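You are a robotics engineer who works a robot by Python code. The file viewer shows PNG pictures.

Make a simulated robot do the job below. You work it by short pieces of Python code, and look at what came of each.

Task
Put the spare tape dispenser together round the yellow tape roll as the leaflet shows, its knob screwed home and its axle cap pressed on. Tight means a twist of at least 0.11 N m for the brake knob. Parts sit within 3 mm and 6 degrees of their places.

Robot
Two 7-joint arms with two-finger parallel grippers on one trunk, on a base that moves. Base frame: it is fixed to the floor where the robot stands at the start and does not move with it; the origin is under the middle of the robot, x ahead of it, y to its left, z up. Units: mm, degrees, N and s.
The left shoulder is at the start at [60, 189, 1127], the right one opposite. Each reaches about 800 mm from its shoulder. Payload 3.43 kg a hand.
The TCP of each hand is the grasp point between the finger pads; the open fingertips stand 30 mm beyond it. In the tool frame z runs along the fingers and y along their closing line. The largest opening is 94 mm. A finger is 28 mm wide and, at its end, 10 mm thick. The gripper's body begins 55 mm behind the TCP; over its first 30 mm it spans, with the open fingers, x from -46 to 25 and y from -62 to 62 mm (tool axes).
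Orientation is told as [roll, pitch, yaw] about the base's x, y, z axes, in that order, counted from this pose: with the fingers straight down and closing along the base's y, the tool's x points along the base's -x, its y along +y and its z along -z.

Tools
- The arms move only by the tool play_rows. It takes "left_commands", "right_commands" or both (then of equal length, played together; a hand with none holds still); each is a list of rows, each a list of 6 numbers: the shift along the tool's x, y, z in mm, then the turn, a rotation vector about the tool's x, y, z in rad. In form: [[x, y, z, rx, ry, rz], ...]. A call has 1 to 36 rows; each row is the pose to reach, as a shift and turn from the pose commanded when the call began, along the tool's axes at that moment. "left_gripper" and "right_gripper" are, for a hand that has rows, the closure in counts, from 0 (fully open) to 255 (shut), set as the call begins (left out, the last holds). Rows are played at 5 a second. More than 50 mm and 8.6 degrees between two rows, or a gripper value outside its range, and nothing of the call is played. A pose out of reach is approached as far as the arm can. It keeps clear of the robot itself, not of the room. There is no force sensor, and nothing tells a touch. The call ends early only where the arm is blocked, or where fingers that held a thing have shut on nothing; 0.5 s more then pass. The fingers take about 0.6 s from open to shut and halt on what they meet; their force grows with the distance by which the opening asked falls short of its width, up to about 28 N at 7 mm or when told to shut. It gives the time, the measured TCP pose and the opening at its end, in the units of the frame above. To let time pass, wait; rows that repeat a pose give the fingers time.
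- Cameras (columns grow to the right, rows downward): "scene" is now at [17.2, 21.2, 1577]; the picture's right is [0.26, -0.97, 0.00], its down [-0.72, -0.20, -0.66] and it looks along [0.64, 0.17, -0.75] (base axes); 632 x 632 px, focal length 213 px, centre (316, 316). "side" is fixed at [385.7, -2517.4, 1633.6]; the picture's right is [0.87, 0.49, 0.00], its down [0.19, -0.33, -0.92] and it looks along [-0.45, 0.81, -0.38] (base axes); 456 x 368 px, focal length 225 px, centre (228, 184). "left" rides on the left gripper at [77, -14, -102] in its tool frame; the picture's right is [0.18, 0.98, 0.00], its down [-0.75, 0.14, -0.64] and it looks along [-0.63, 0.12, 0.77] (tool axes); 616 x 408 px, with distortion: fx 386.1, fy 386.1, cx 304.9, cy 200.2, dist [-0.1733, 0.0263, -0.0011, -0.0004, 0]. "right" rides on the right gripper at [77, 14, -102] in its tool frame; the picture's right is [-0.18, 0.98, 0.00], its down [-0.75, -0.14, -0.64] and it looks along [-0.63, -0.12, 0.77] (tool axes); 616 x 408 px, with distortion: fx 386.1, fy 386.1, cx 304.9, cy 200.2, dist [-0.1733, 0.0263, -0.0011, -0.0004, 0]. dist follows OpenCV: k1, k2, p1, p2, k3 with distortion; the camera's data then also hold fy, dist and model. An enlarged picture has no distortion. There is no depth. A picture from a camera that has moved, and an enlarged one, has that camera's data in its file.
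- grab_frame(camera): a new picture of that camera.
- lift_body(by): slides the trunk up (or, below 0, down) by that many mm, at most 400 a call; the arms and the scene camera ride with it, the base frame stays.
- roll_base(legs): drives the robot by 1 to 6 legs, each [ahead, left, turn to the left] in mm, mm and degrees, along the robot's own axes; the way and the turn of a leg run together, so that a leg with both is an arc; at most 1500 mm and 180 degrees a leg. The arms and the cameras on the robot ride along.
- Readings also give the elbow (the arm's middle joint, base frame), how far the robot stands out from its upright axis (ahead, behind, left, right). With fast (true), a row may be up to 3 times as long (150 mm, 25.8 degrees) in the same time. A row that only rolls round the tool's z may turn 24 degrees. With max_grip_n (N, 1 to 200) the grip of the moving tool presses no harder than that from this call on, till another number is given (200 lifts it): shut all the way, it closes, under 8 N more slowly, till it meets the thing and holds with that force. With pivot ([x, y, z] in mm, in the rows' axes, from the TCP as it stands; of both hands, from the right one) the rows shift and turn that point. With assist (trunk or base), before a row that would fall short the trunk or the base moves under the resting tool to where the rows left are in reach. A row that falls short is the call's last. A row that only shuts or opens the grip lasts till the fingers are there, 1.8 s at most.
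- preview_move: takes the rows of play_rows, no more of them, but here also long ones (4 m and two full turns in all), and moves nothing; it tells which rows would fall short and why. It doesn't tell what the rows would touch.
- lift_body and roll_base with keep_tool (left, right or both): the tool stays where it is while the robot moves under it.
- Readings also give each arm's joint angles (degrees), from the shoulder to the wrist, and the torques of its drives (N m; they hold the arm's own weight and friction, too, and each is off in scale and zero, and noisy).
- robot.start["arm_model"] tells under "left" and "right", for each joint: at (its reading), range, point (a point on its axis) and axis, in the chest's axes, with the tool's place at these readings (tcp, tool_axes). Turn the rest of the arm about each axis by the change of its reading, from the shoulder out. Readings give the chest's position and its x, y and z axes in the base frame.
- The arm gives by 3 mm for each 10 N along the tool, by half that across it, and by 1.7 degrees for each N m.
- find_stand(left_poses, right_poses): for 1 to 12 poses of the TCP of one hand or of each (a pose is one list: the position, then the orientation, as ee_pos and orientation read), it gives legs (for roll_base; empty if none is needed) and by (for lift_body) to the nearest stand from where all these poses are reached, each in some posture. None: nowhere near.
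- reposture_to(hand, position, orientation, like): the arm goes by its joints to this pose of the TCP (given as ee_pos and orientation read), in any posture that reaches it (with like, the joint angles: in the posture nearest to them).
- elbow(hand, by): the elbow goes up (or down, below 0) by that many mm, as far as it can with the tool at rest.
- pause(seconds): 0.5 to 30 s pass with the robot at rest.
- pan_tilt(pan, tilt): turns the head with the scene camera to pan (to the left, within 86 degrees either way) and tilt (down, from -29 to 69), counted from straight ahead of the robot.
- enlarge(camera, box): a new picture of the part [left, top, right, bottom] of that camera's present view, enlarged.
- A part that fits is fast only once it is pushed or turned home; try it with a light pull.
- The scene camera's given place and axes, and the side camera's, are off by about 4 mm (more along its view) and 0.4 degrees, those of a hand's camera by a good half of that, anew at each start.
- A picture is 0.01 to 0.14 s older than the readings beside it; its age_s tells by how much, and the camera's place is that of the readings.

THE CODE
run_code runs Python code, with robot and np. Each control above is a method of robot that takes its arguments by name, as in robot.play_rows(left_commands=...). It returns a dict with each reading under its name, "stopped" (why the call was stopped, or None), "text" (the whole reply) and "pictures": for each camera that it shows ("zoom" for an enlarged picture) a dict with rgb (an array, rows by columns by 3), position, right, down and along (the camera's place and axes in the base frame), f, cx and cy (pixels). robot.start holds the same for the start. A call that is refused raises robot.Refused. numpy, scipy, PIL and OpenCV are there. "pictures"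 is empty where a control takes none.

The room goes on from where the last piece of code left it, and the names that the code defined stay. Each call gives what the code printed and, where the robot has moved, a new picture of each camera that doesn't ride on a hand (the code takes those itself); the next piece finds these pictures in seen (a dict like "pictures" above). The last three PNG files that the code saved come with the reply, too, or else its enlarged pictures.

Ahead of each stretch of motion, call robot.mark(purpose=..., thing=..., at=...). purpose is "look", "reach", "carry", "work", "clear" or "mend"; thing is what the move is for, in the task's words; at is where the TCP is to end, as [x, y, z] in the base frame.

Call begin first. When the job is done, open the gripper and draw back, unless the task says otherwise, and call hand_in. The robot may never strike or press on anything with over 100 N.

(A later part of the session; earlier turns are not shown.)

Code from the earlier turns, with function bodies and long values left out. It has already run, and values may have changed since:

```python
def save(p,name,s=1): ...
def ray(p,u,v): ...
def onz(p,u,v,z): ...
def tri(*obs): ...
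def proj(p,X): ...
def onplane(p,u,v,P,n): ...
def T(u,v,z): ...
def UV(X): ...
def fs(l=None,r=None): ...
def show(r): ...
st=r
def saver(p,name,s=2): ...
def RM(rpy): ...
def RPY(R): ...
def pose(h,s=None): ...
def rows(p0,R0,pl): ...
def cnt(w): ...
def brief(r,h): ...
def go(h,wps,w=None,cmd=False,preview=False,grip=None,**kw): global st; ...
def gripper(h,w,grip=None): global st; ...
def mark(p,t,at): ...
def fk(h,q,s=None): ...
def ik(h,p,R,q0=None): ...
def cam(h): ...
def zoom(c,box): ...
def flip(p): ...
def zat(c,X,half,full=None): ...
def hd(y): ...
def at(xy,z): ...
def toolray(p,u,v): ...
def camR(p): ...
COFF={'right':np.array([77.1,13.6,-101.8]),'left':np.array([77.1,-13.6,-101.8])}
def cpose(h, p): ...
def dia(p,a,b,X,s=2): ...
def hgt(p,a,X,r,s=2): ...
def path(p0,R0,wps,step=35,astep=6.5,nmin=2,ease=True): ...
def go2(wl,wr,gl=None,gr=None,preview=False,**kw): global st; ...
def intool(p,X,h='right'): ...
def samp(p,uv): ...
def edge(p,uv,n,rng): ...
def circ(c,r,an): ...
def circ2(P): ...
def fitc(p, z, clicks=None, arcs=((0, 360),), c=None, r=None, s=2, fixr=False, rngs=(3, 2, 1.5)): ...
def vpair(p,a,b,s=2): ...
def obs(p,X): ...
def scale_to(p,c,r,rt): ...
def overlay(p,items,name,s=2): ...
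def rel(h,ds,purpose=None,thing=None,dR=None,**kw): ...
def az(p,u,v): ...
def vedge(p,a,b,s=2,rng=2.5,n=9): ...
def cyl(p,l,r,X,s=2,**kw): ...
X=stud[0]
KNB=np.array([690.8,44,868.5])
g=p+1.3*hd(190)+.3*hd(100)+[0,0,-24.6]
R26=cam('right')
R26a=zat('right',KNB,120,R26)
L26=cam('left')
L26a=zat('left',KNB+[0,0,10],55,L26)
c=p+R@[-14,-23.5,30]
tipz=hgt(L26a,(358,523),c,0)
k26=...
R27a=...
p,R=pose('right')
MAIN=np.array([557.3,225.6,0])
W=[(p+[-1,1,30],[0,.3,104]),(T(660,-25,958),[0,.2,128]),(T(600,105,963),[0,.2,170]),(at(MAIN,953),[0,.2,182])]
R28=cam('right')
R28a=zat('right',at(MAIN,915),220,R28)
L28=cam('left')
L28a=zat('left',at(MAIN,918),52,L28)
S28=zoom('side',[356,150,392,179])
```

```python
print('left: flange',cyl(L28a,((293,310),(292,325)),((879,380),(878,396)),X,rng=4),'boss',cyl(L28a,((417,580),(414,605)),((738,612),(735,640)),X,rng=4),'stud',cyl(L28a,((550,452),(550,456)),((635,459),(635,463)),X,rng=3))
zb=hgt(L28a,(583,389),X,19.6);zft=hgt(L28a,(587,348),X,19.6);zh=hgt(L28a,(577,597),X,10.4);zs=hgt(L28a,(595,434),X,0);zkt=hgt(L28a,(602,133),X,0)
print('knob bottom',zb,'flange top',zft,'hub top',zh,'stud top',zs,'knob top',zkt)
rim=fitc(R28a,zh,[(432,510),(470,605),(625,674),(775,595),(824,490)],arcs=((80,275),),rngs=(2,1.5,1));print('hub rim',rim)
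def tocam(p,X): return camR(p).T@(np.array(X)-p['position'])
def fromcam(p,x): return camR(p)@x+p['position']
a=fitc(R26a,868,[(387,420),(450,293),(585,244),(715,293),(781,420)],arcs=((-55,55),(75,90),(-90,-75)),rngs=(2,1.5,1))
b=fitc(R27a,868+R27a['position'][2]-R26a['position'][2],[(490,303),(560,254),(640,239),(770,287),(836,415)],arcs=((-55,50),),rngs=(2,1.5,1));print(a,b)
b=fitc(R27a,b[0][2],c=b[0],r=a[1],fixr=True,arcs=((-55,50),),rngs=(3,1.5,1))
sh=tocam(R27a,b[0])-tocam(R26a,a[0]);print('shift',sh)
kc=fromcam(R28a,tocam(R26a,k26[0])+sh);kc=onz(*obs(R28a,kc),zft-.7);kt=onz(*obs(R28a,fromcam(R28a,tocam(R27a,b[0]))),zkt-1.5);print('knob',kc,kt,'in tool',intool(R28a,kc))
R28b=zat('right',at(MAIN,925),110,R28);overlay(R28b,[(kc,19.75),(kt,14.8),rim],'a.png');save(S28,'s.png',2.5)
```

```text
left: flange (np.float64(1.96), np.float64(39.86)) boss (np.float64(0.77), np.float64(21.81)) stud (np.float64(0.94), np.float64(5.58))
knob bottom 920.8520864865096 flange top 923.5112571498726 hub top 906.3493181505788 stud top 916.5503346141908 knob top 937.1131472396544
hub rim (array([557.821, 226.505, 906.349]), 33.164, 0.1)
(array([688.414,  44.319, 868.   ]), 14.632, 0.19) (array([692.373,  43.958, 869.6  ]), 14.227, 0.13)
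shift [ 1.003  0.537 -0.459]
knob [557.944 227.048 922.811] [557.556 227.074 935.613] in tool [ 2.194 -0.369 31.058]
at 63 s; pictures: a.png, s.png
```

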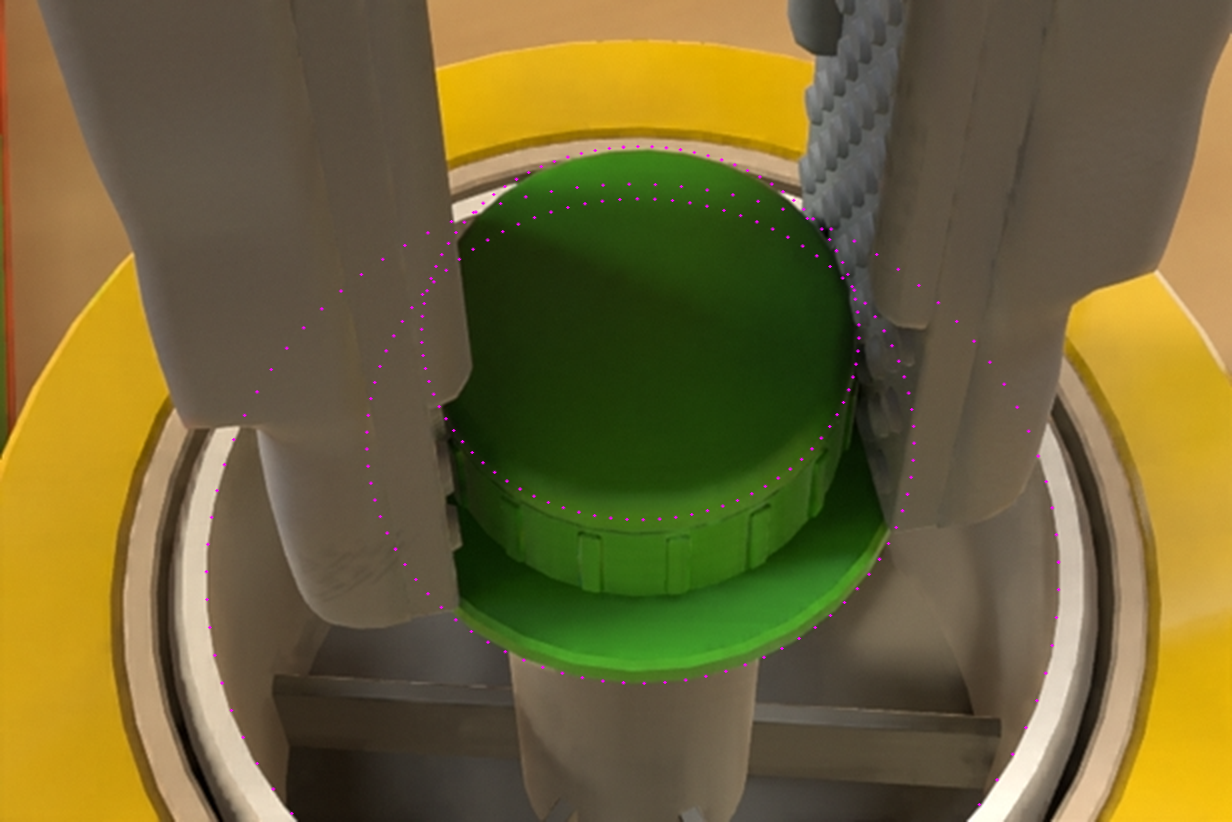

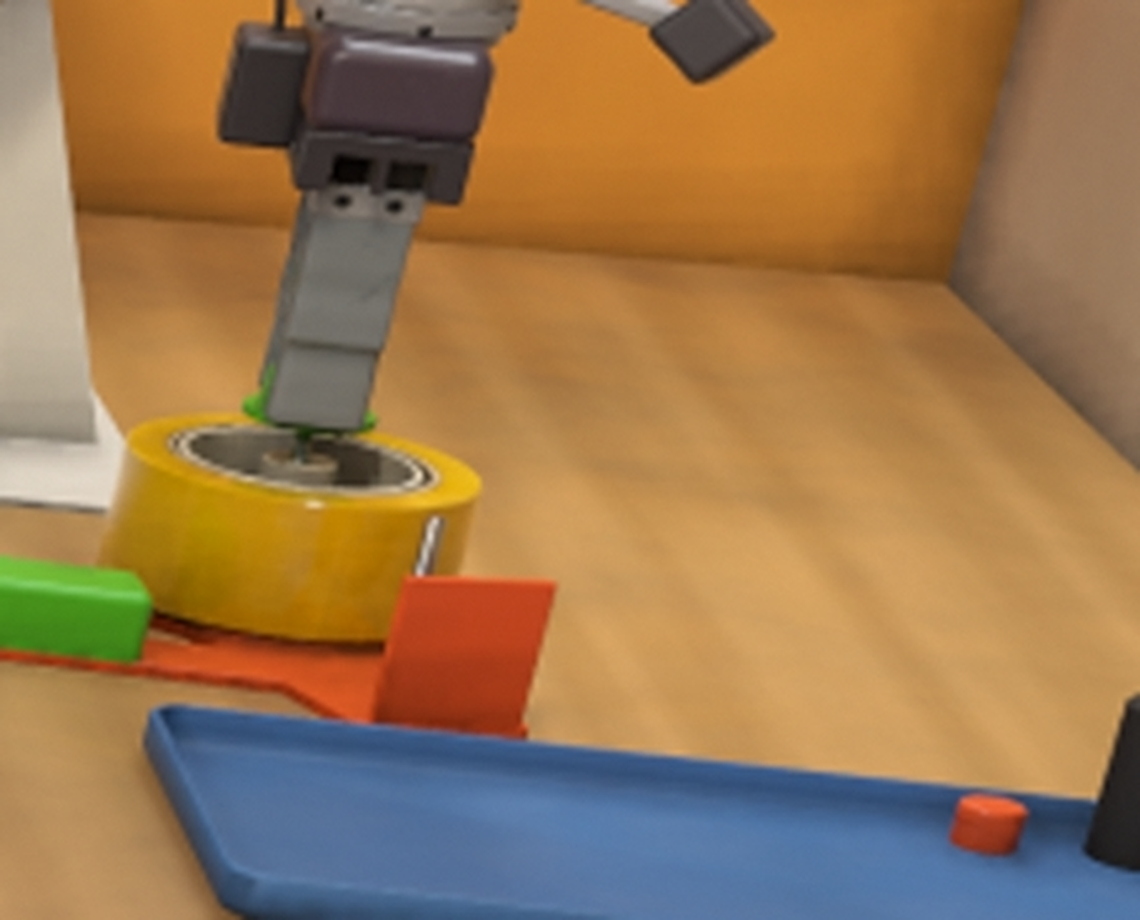

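```python
def kview(name='c.png'):
    global LK
    LK=zat('left',at(MAIN,918),52,L28);save(LK,name,2);return LK
rel('right',[[.4,-.8,-2.5],[.4,-.8,-9]],'carry','brake knob',step=2.5)
L29a=kview()
R29b=zat('right',at(MAIN,925),110,R28);save(R29b,'a.png',2)
```

```text
right stop None t 64.6 pos [556.9, 226.1, 947.8] ori [-0.4, 0.1, -178.2] w 29.1 
   q [18.2, 29.6, 34.8, 67.7, 0.1, 47.7, -144.3] tau [0.38, -11.03, -8.69, -3.82, -0.21, -0.22, -0.07] chest [1.0, 0.5, 1134.2]
at 65 s; pictures: scene, side, c.png, a.png
```

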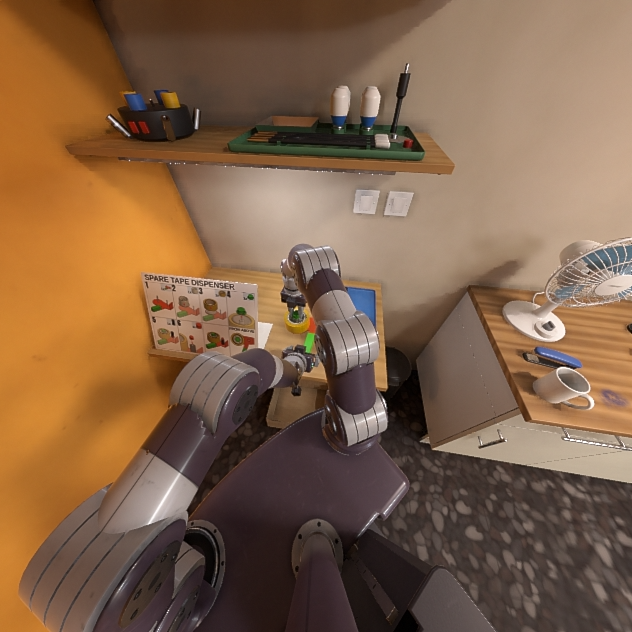

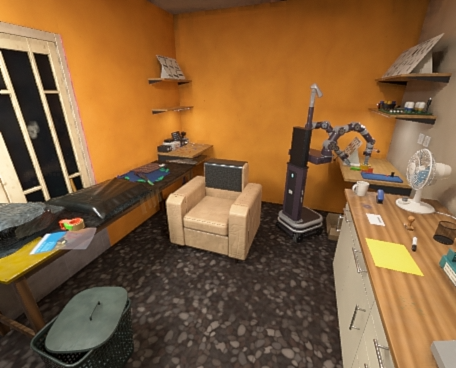

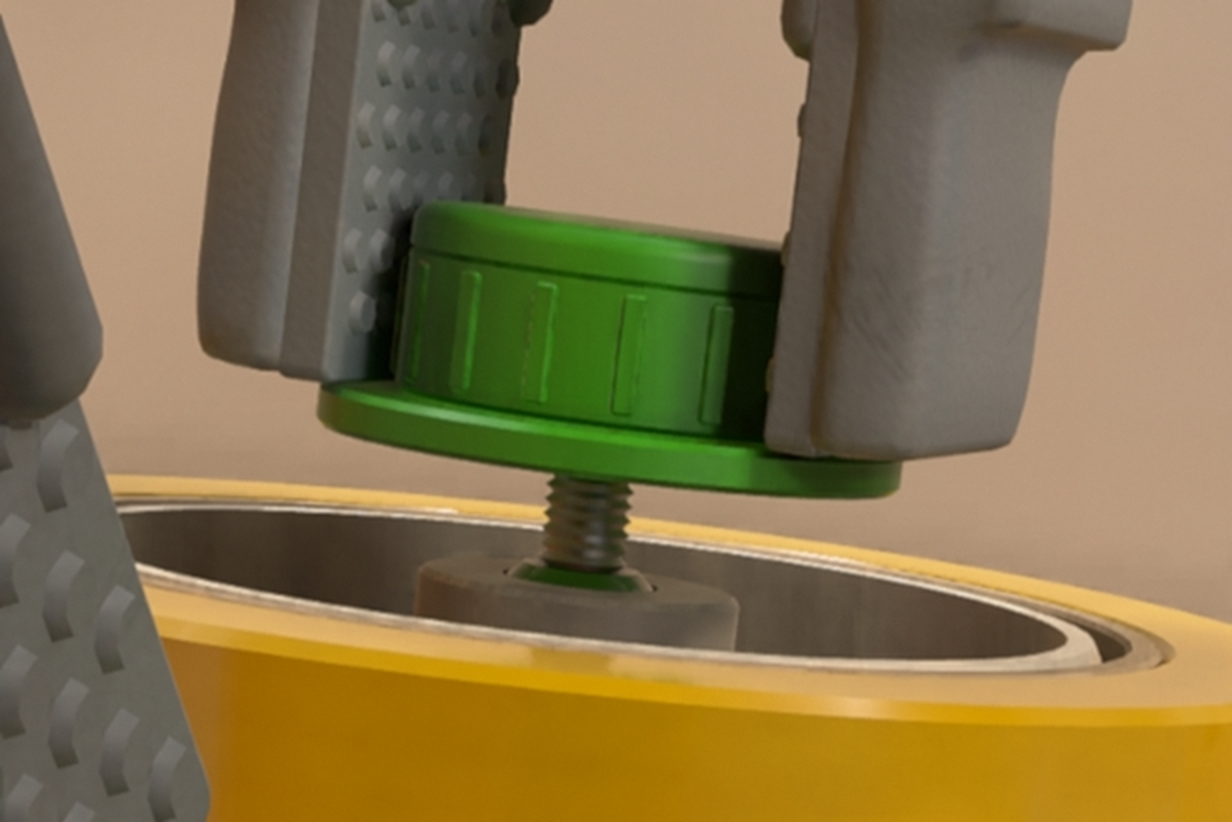

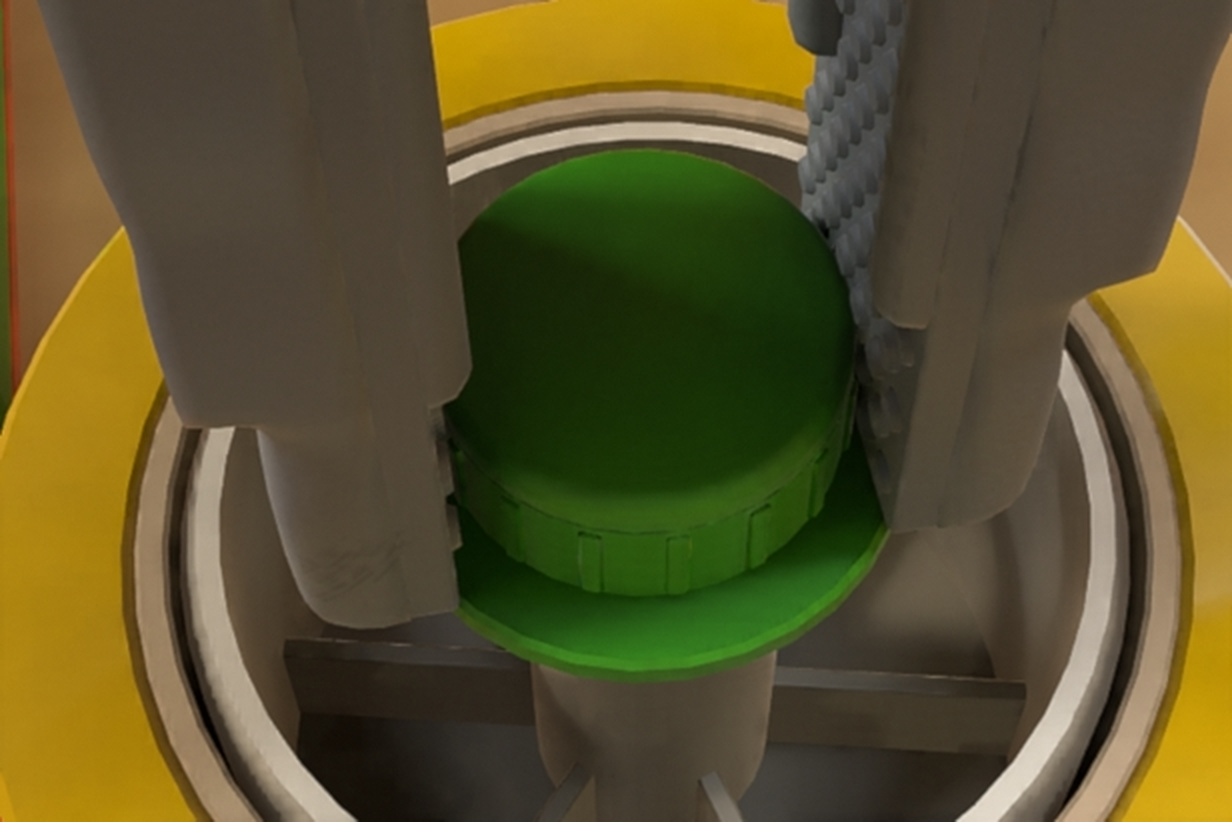

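```python
print('left: flange',cyl(L29a,((318,400),(317,415)),((901,467),(900,483)),X,rng=4),'boss',cyl(L29a,((417,582),(414,607)),((739,614),(736,642)),X,rng=4))
zb=hgt(L29a,(607,479),X,19.6);zft=hgt(L29a,(611,438),X,19.6);zh=hgt(L29a,(577,600),X,10.4);print(zb,zft,zh)
rim=fitc(R29b,zh,[(221,520),(262,720),(330,800),(1091,500),(1050,700),(990,790),(640,140)],arcs=((75,130),(-130,-65),(-20,25)),rngs=(3,1.5,1));print('hub rim',rim)
KC=tocam(R26a,k26[0])+sh
kc=onz(*obs(R29b,fromcam(R29b,KC)),zft-.7);print(kc,kc-rim[0])
def wrench(h,tau0,s=None):
    s=s or st;pts,axs,p,R=fk(h,s[h+'_joint angles'],s);p=p+R@[0,0,30]
    J=np.array([np.cross(a,(p-q)/1000) for q,a in zip(pts,axs)]);dt=np.array(s[h+'_joint torques'])-np.array(tau0);wt=1/np.array([.25,.4,.3,.15,.05,.08,1])
    return np.linalg.lstsq(J*wt[:,None],dt*wt,rcond=None)[0]
TAU0=[0.0,-14.3,-10.55,-4.62,-0.01,0.07,-0.04]
print('force by hand',wrench('right',TAU0))
```

```text
left: flange (np.float64(-0.12), np.float64(39.84)) boss (np.float64(0.81), np.float64(21.78))
915.5613127494506 918.2376927549747 906.4571872048894
hub rim (array([557.794, 224.836, 906.457]), 33.102, 0.2)
[558.642 223.572 917.538] [ 0.848 -1.264 11.081]
force by hand [ 1.788  0.034 -6.542]
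at 65 s; pictures: none, as the robot has not moved
```

```python
def turn(deg,d=(0,0,0),rate=18,purpose='work',w=None,grip=None):
    global st
    p,R=pose('right');dt=R.T@np.array(d,float);sg=np.sign(deg);A=abs(deg)
    an=[min(4,A/3),min(12,2*A/3)];n=int(np.ceil((A-an[-1])/rate));an+=list(np.linspace(an[-1],A,n+1)[1:])
    rs=[[*map(float,dt*(.5 if i==0 else 1)),0.,0.,float(np.radians(sg*a))] for i,a in enumerate(an)]
    mark(purpose,'brake knob',p+np.array(d,float));a={}
    if w is not None:a['right_gripper']=cnt(w)
    if grip is not None:a['max_grip_n']=grip
    st=robot.play_rows(right_commands=rs,**a);brief(st,'right');print('force',wrench('right',TAU0))
turn(84,(-.5,.9,0),rate=12)
L30a=kview()
R30=cam('right');saver(R30,'r.png')
```

```text
right stop None t 66.8 pos [556.6, 225.8, 944.2] ori [-0.2, -0.3, 97.9] w 29.1 
   q [18.1, 30.0, 34.3, 68.4, 0.1, 46.9, -60.3] tau [-0.84, -13.93, -10.39, -4.75, 0.2, -0.16, 0.0] chest [2.6, 1.2, 1134.3]
force [-0.036  1.691 -1.262]
at 67 s; pictures: scene, side, c.png, r.png
```

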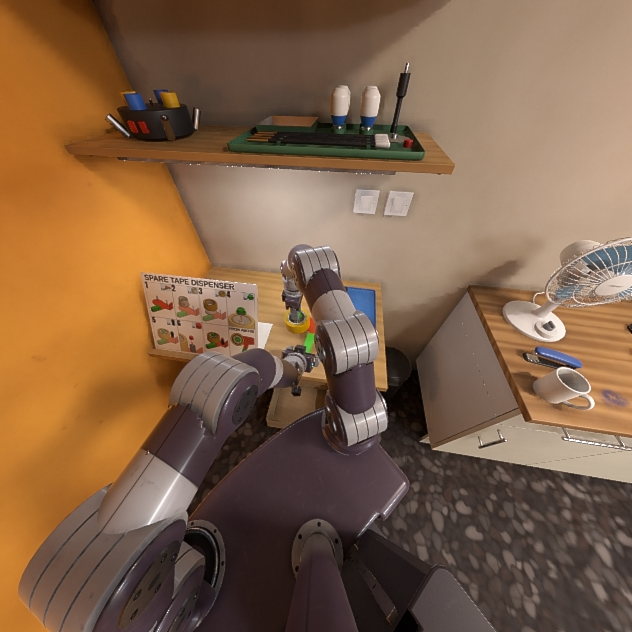

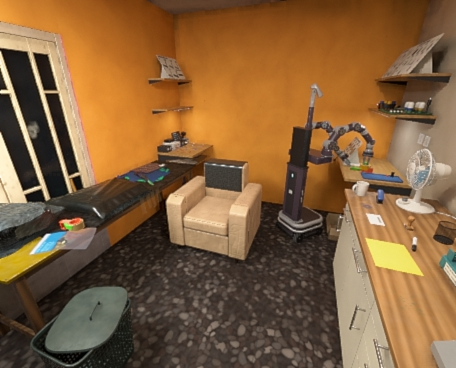

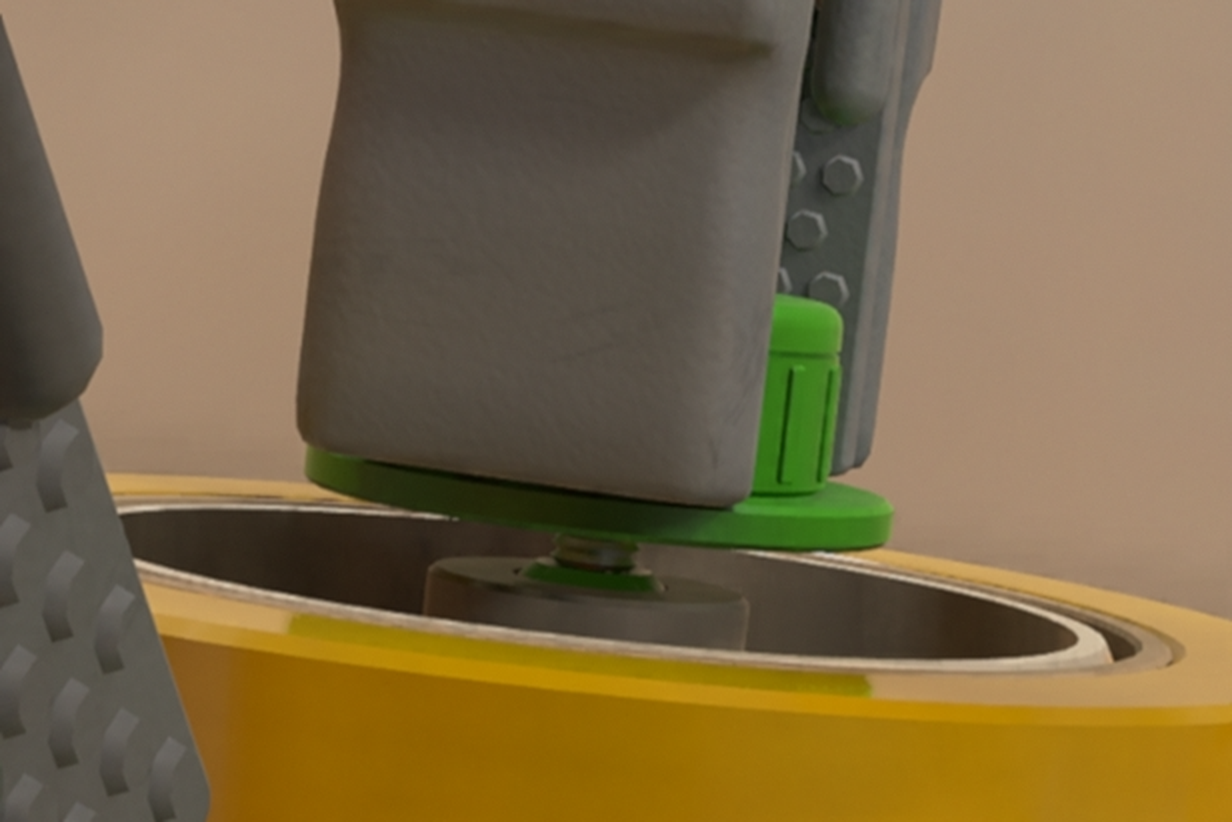

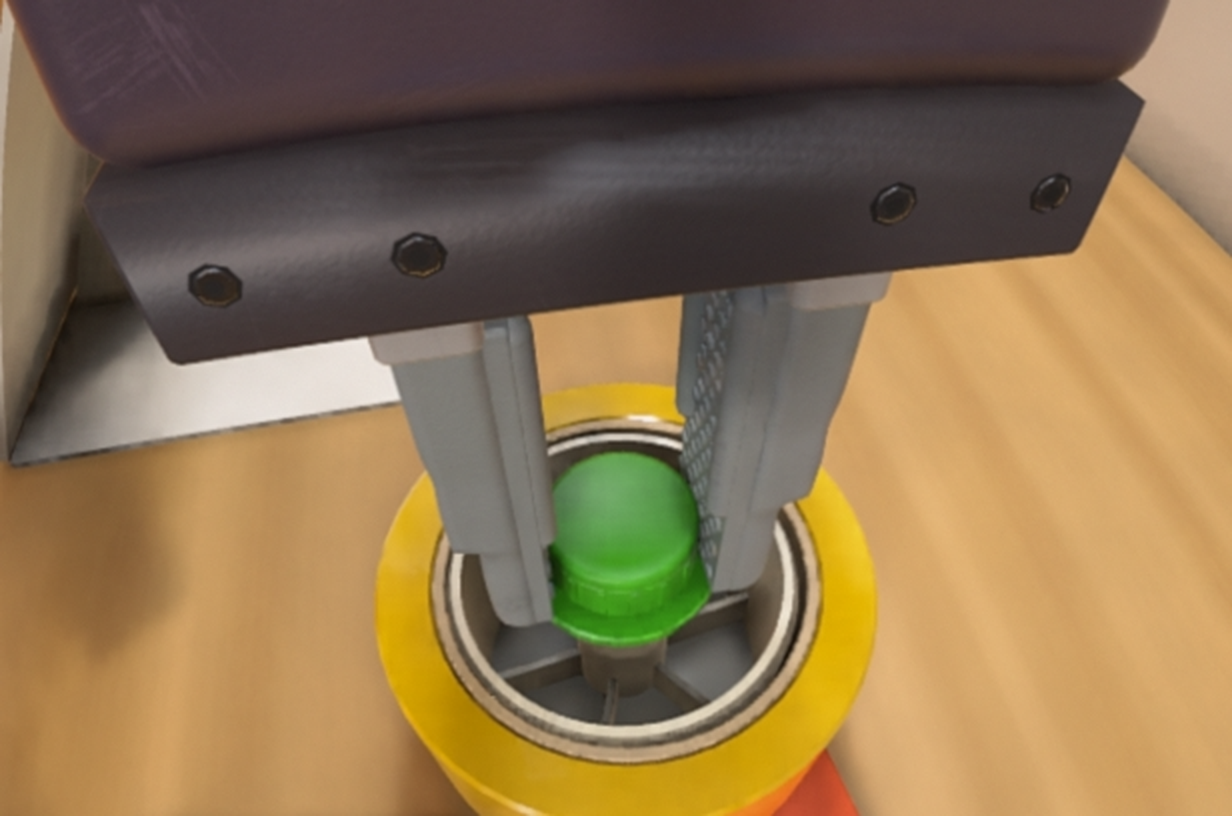

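```python
print('knob bottom',hgt(L30a,(597,533),X,19.6),cyl(L30a,((306,455),(305,469)),((892,518),(891,534)),X,rng=4),cyl(L30a,((426,582),(424,607)),((749,614),(746,642)),X,rng=4))
L30=cam('left');L30b=zat('left',T(470,68,868),130,L30);save(L30b,'c.png',2)
Z30=zoom('scene',[275,305,345,375]);save(Z30,'z.png',1.6)
print(cpose('left',L30b),pose('left')[0])
```

```text
knob bottom 911.8113497032411 (np.float64(-0.02), np.float64(39.87)) (np.float64(0.04), np.float64(22.13))
[392.281 133.565 923.339] [393. 134. 923.]
at 67 s; pictures: c.png, z.png
```

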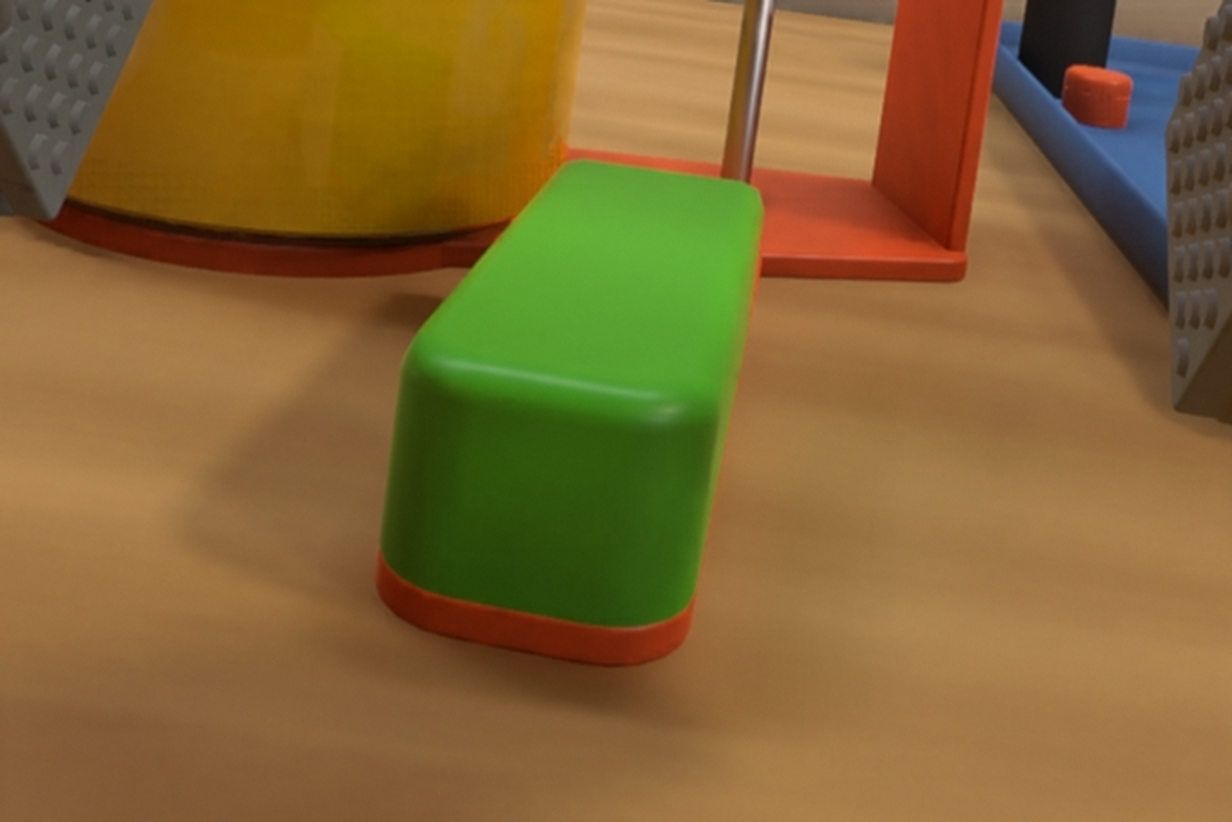

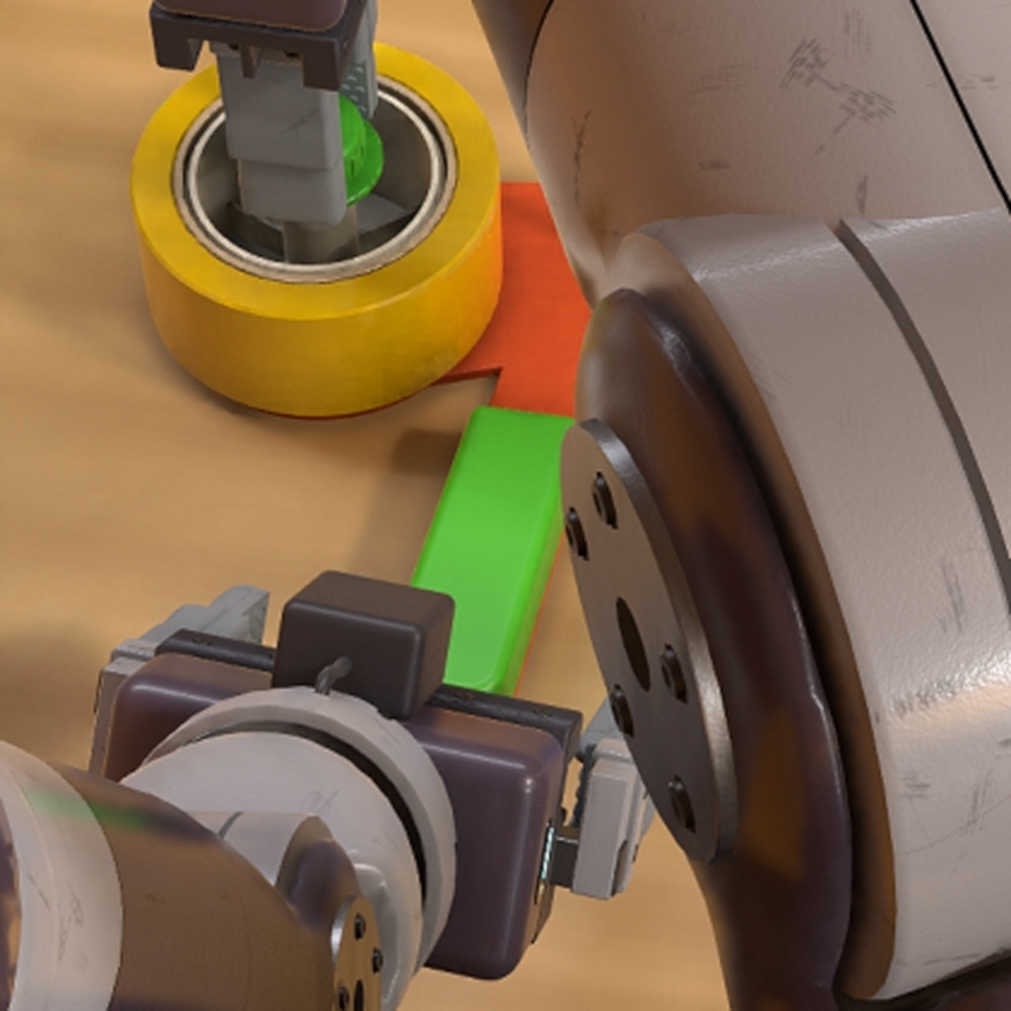

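```python
for zt in (850,851,852):
    e=onz(L30b,530/2,654/2,zt);el=onz(L30b,377/2,590/2,zt);er=onz(L30b,689/2,632/2,zt);ztop=hgt(L30b,(560,372),e,-3)
    f=onz(L30b,663/2,170/2,zt+27);a=onz(L30b,425/2,321/2,zt+26);b=onz(L30b,560/2,168/2,zt+26)
    m=(el+er)/2
    print(zt,'end',e,'mid',m,np.linalg.norm(el-er),'top',ztop,'far',f,'dir',np.degrees(np.arctan2(*(f-m)[1::-1])),np.degrees(np.arctan2(*(b-a)[1::-1])))
for u,v in [(52,219),(1175,410)]:
    o,d=toolray(L30b,u/2,v/2);o=COFF['left'];print(o+d*(30-o[2])/d[2])
```

```text
850 end [425.737 141.008 850.   ] mid [433.95  142.933 850.   ] 32.98382411998653 top 878.0639851271526 far [521.329 149.396 877.   ] dir 4.230172830930279 2.8916939342749743
851 end [423.988 140.661 851.   ] mid [432.11  142.565 851.   ] 32.61976425111249 top 878.7416416391633 far [517.335 148.77  878.   ] dir 4.164352083746287 2.8916939342749854
852 end [422.24  140.315 852.   ] mid [430.271 142.197 852.   ] 32.25570438223846 top 879.419298151174 far [513.341 148.145 879.   ] dir 4.0951047788146955 2.8916939342749965
[12.793 49.219 30.   ]
[ 12.511 -47.357  30.   ]
at 67 s; pictures: none, as the robot has not moved
```

```python
d=np.array([436,141.9,888])-cpose('left',L30b);p,R=pose('left')
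mark('reach','dispenser handle',p+d)
go('left',[(p+d*[.5,.8,.5],[0,-45,4.3]),(p+d,[0,-45,3.8])],w=52,step=15)
L31=cam('left');saver(L31,'l.png');L31b=zat('left',T(460,72,868),150,L31);save(L31b,'c.png',2)
print(cpose('left',L31b));brief(st,'right')
```

```text
left stop None t 68.2 pos [436.0, 143.1, 887.1] ori [-0.1, -44.7, 4.2] w 51.4 
   q [-58.9, 36.4, 42.8, 73.4, 16.5, -17.9, -10.6] tau [-0.61, -15.12, -9.59, -4.24, -0.14, -0.9, 0.12] chest [2.8, 1.2, 1134.3]
[435.202 143.045 886.156]
right stop None t 68.2 pos [556.7, 226.2, 944.2] ori [-0.2, -0.3, 98.0] w 29.1 
   q [18.0, 30.0, 34.3, 68.4, 0.1, 46.9, -60.3] tau [-0.44, -13.77, -10.76, -5.03, 0.08, -0.17, -0.03] chest [2.8, 1.2, 1134.3]
at 68 s; pictures: scene, side, l.png, c.png
```

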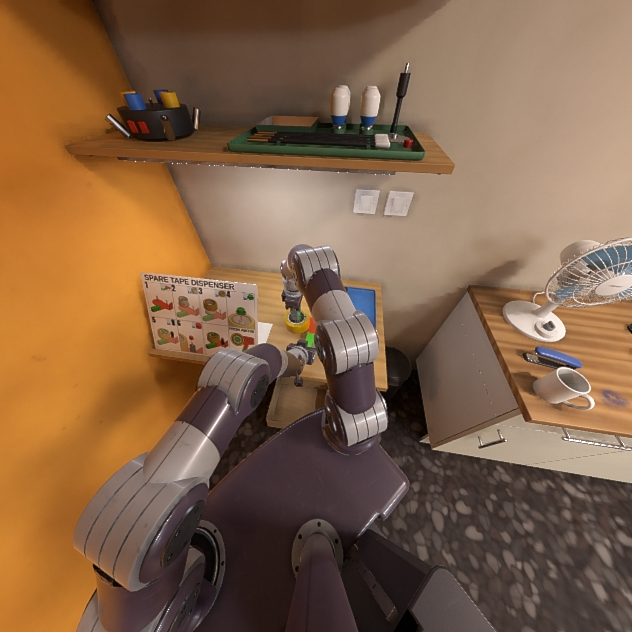

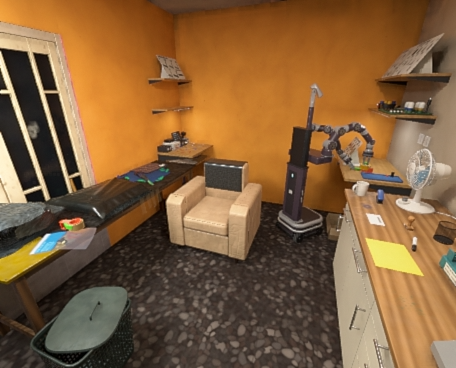

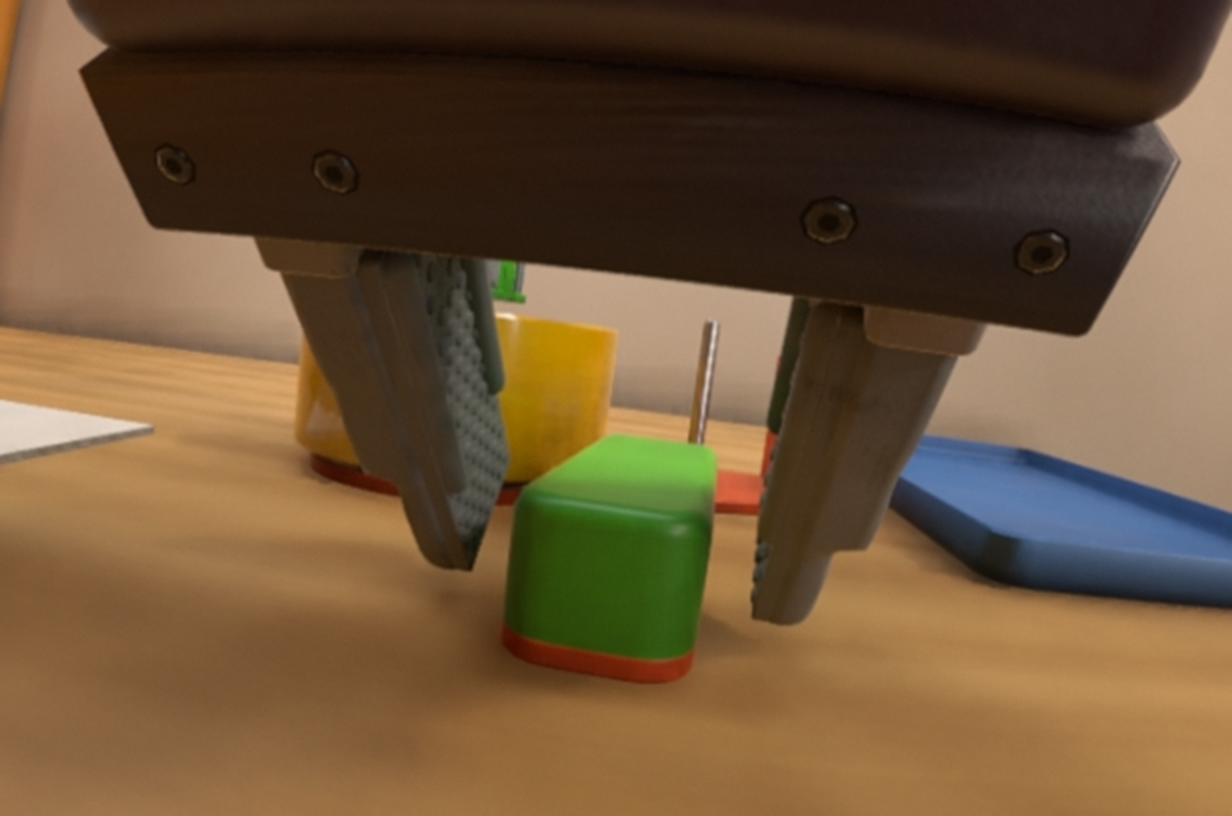

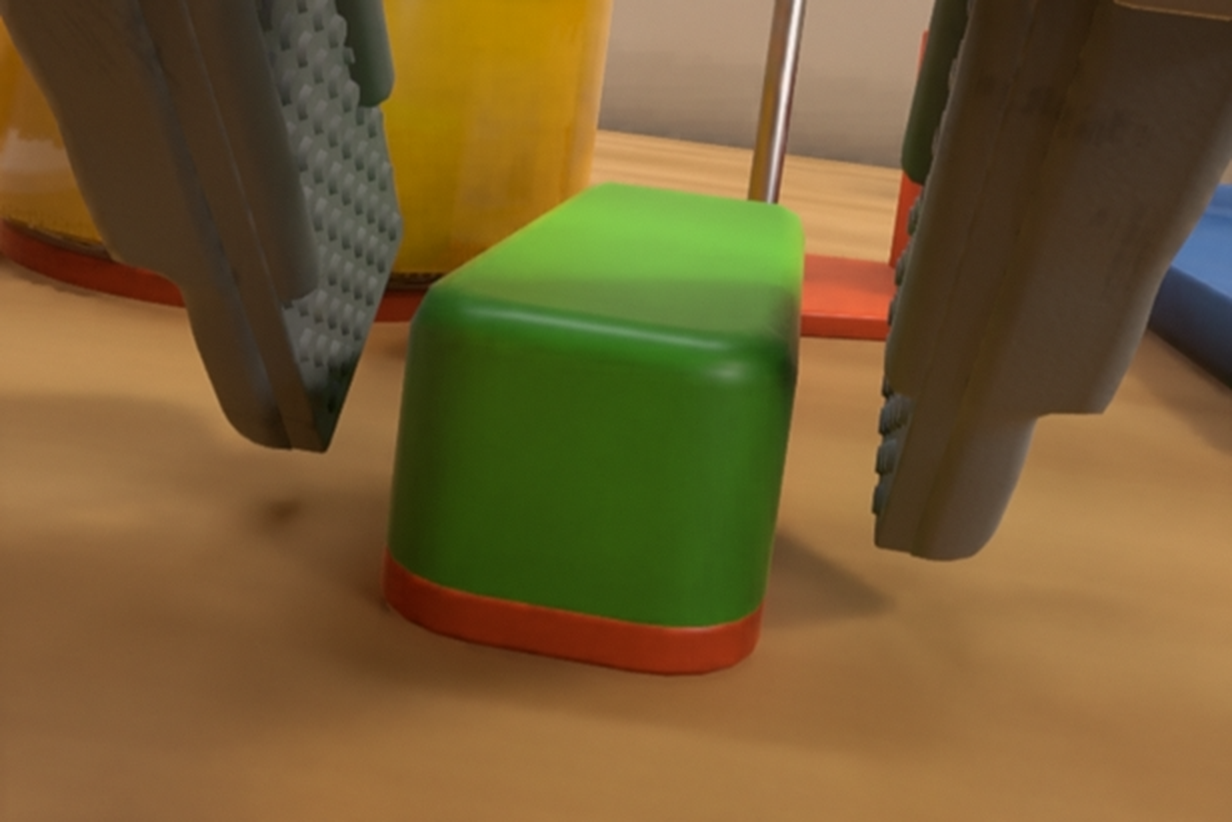

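```python
gripper('left',0);brief(st,'right');TL0=st['left_joint torques']
R31b=zat('right',at(MAIN,915),140)
turn(112,(0,0,-2.5),rate=17,grip=10)
R32=cam('right');R32b=zat('right',at(MAIN,915),140,R32);save(R31b,'a.png',2);save(R32b,'b.png',2)
L32=cam('left');saver(L32,'l.png');brief(st,'left')
```

```text
left stop None t 69.2 pos [436.1, 143.1, 887.2] ori [-0.1, -44.9, 3.7] w 35.4 
   q [-58.8, 36.2, 43.1, 73.3, 15.6, -18.1, -10.0] tau [-0.41, -14.68, -10.36, -4.32, 0.1, -1.04, 0.02] chest [2.9, 1.5, 1134.3]
right stop None t 69.2 pos [556.8, 226.8, 944.2] ori [-0.4, -0.4, 98.1] w 29.1 
   q [18.1, 29.9, 34.4, 68.5, 0.2, 46.7, -60.4] tau [-0.36, -13.77, -9.59, -3.56, 0.06, 0.53, -0.03] chest [2.9, 1.5, 1134.3]
right stop None t 71.2 pos [557.1, 226.6, 943.7] ori [0.1, -0.3, -13.9] w 29.9 
   q [17.9, 30.7, 33.4, 68.8, -0.3, 46.8, 51.9] tau [-0.74, -12.28, -8.58, -3.57, 0.33, -0.29, -0.02] chest [2.2, 0.9, 1134.3]
force [-0.133  2.294 -6.297]
left stop None t 71.2 pos [436.2, 143.0, 887.2] ori [-0.1, -44.9, 3.9] w 35.4 
   q [-58.8, 36.4, 43.1, 73.1, 15.5, -18.1, -9.9] tau [-0.93, -14.39, -10.35, -4.64, -0.28, -0.85, 0.11] chest [2.2, 0.9, 1134.3]
at 71 s; pictures: scene, side, a.png, b.png, l.png
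```

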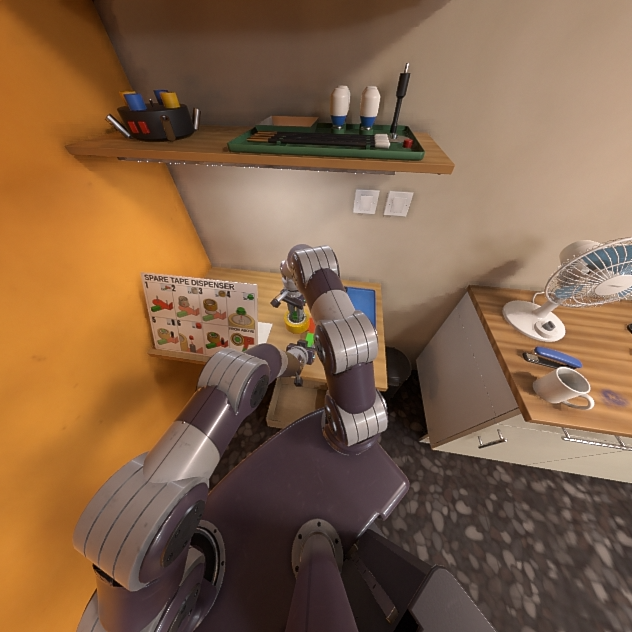

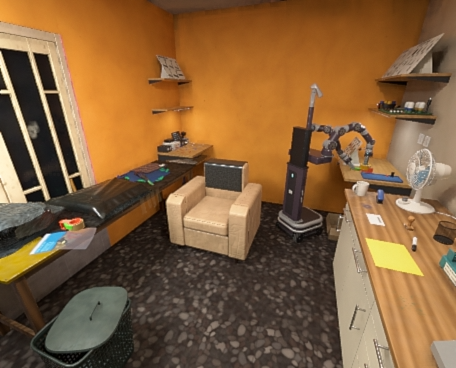

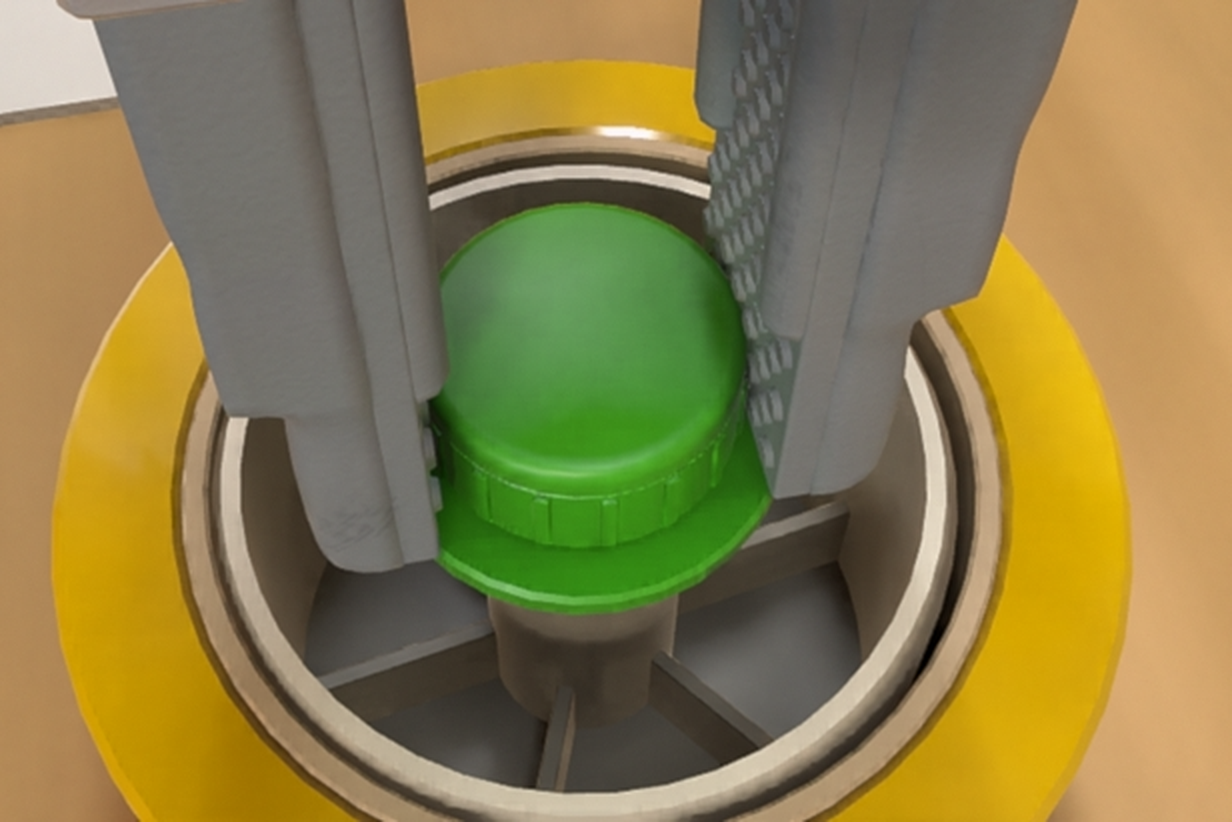

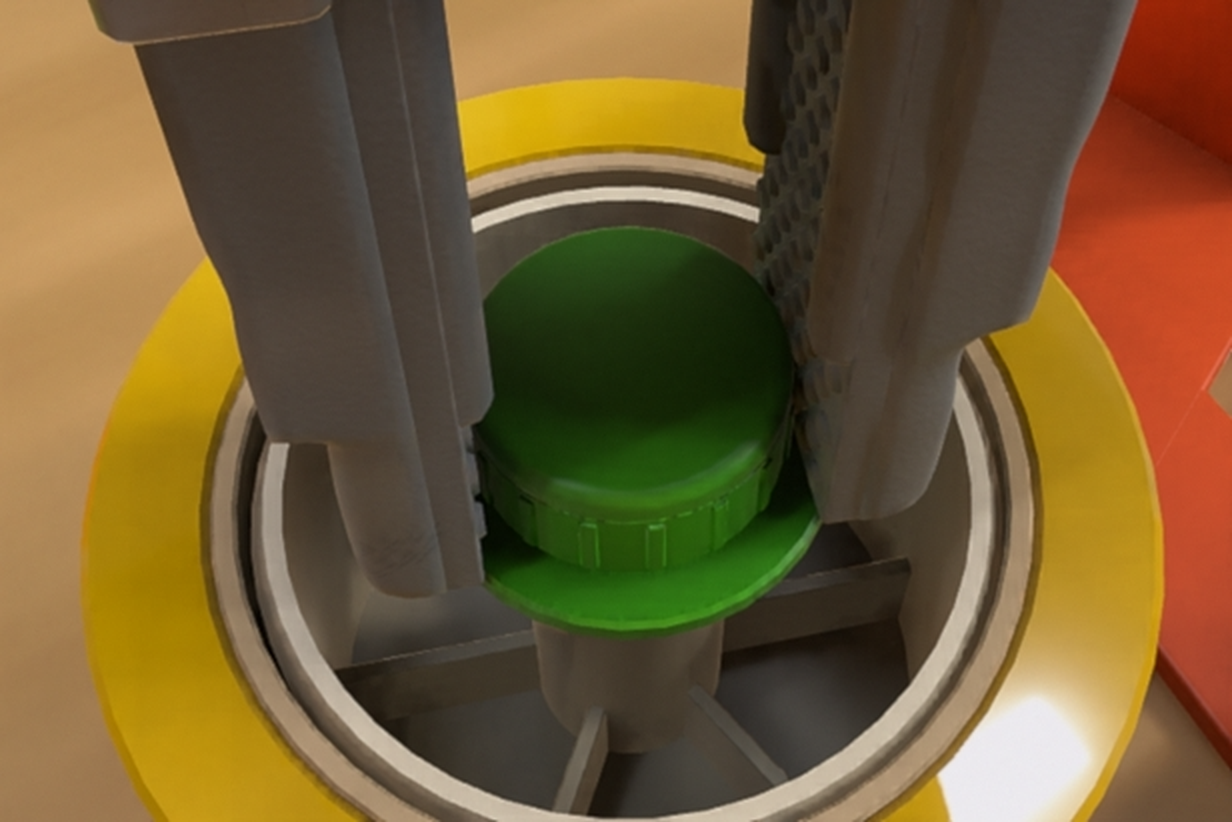

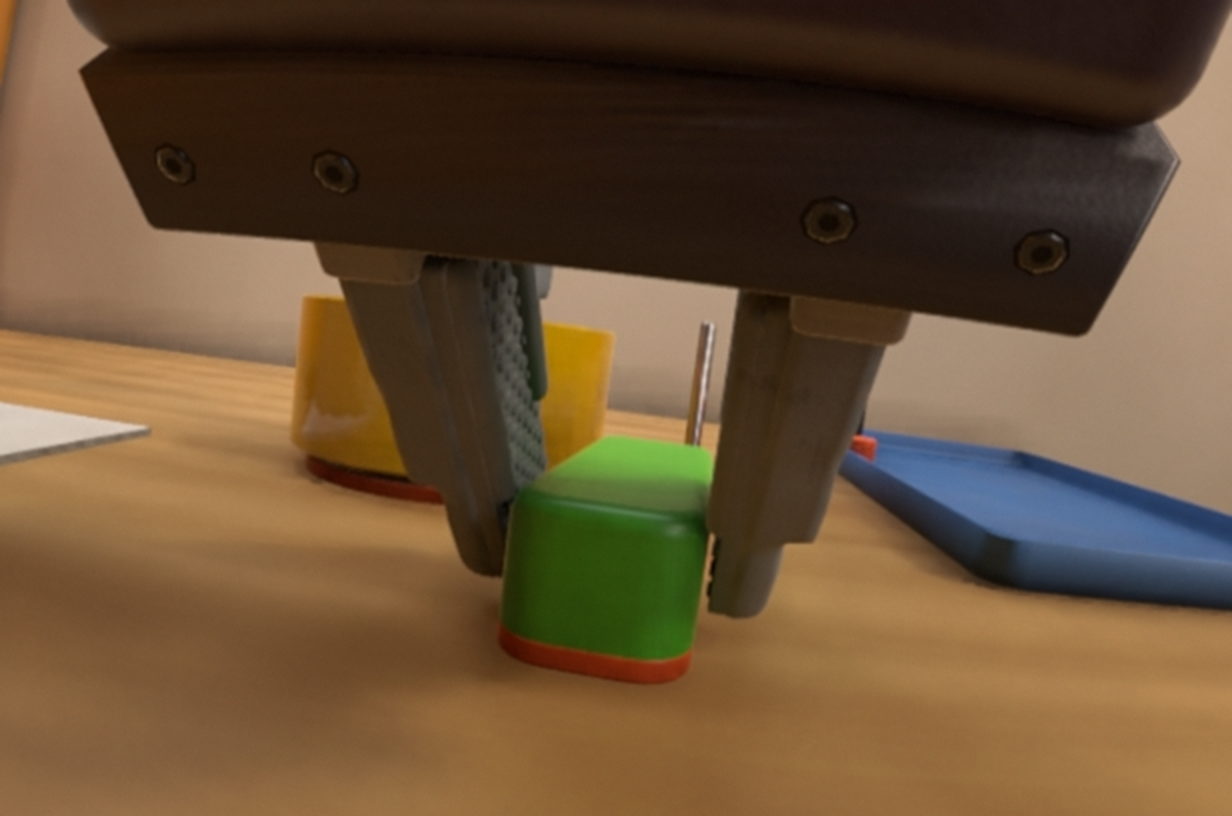

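```python
RIMC=None
def rimdepth(p,init=None):
    global RIMC
    c=fromcam(p,RIMC) if init is None else init
    f=fitc(p,c[2],c=c,r=33.7 if init is None else 33.1,arcs=((80,280),(-20,25)),rngs=(3,2,1.5,1))
    c=scale_to(p,f[0],f[1],33.7);RIMC=tocam(p,c);return intool(p,c),f[2]
def rimclick(p,cl):
    global RIMC
    f=fitc(p,906.4,cl,arcs=((80,280),(-20,25)),rngs=(2,1.5,1));c=scale_to(p,f[0],f[1],33.7);RIMC=tocam(p,c);return intool(p,c),f[2]
print(rimclick(R31b,[(242,500),(330,690),(570,792),(800,725),(927,500),(590,177)]))
print(rimclick(R32b,[(282,520),(340,680),(480,790),(850,745),(973,520),(630,200)]))
BOX=[160,30,440,215]
def rview():
    z=flip(zoom('right',BOX));z['tcp']=pose('right');return z
K0=rview();print(rimdepth(K0))
turn(112,(0,0,-.4),rate=17)
K1=rview();print(rimdepth(K1));save(K0,'a.png',2);save(K1,'b.png',2);brief(st,'left')
```

```text
(array([ 0.121, -0.533, 40.674]), 0.11)
(array([ 0.34 , -0.496, 40.484]), 0.2)
(array([ 0.353, -0.488, 40.44 ]), 0.2)
right stop None t 73.2 pos [556.1, 226.4, 944.2] ori [0.1, 0.4, -125.9] w 29.9 
   q [17.9, 30.9, 32.6, 69.6, -0.2, 46.4, 163.9] tau [-0.99, -12.44, -9.55, -4.14, 0.14, -0.05, 0.01] chest [2.4, 1.0, 1134.3]
force [-0.209  1.318 -3.542]
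(array([ 0.081, -0.466, 39.802]), 0.18)
left stop None t 73.2 pos [436.1, 143.0, 887.2] ori [-0.1, -44.9, 3.9] w 35.4 
   q [-58.8, 36.3, 43.1, 73.2, 15.6, -18.2, -9.9] tau [-0.87, -15.06, -10.06, -4.6, -0.18, -0.93, 0.11] chest [2.4, 1.0, 1134.3]
at 73 s; pictures: scene, side, a.png, b.png
```

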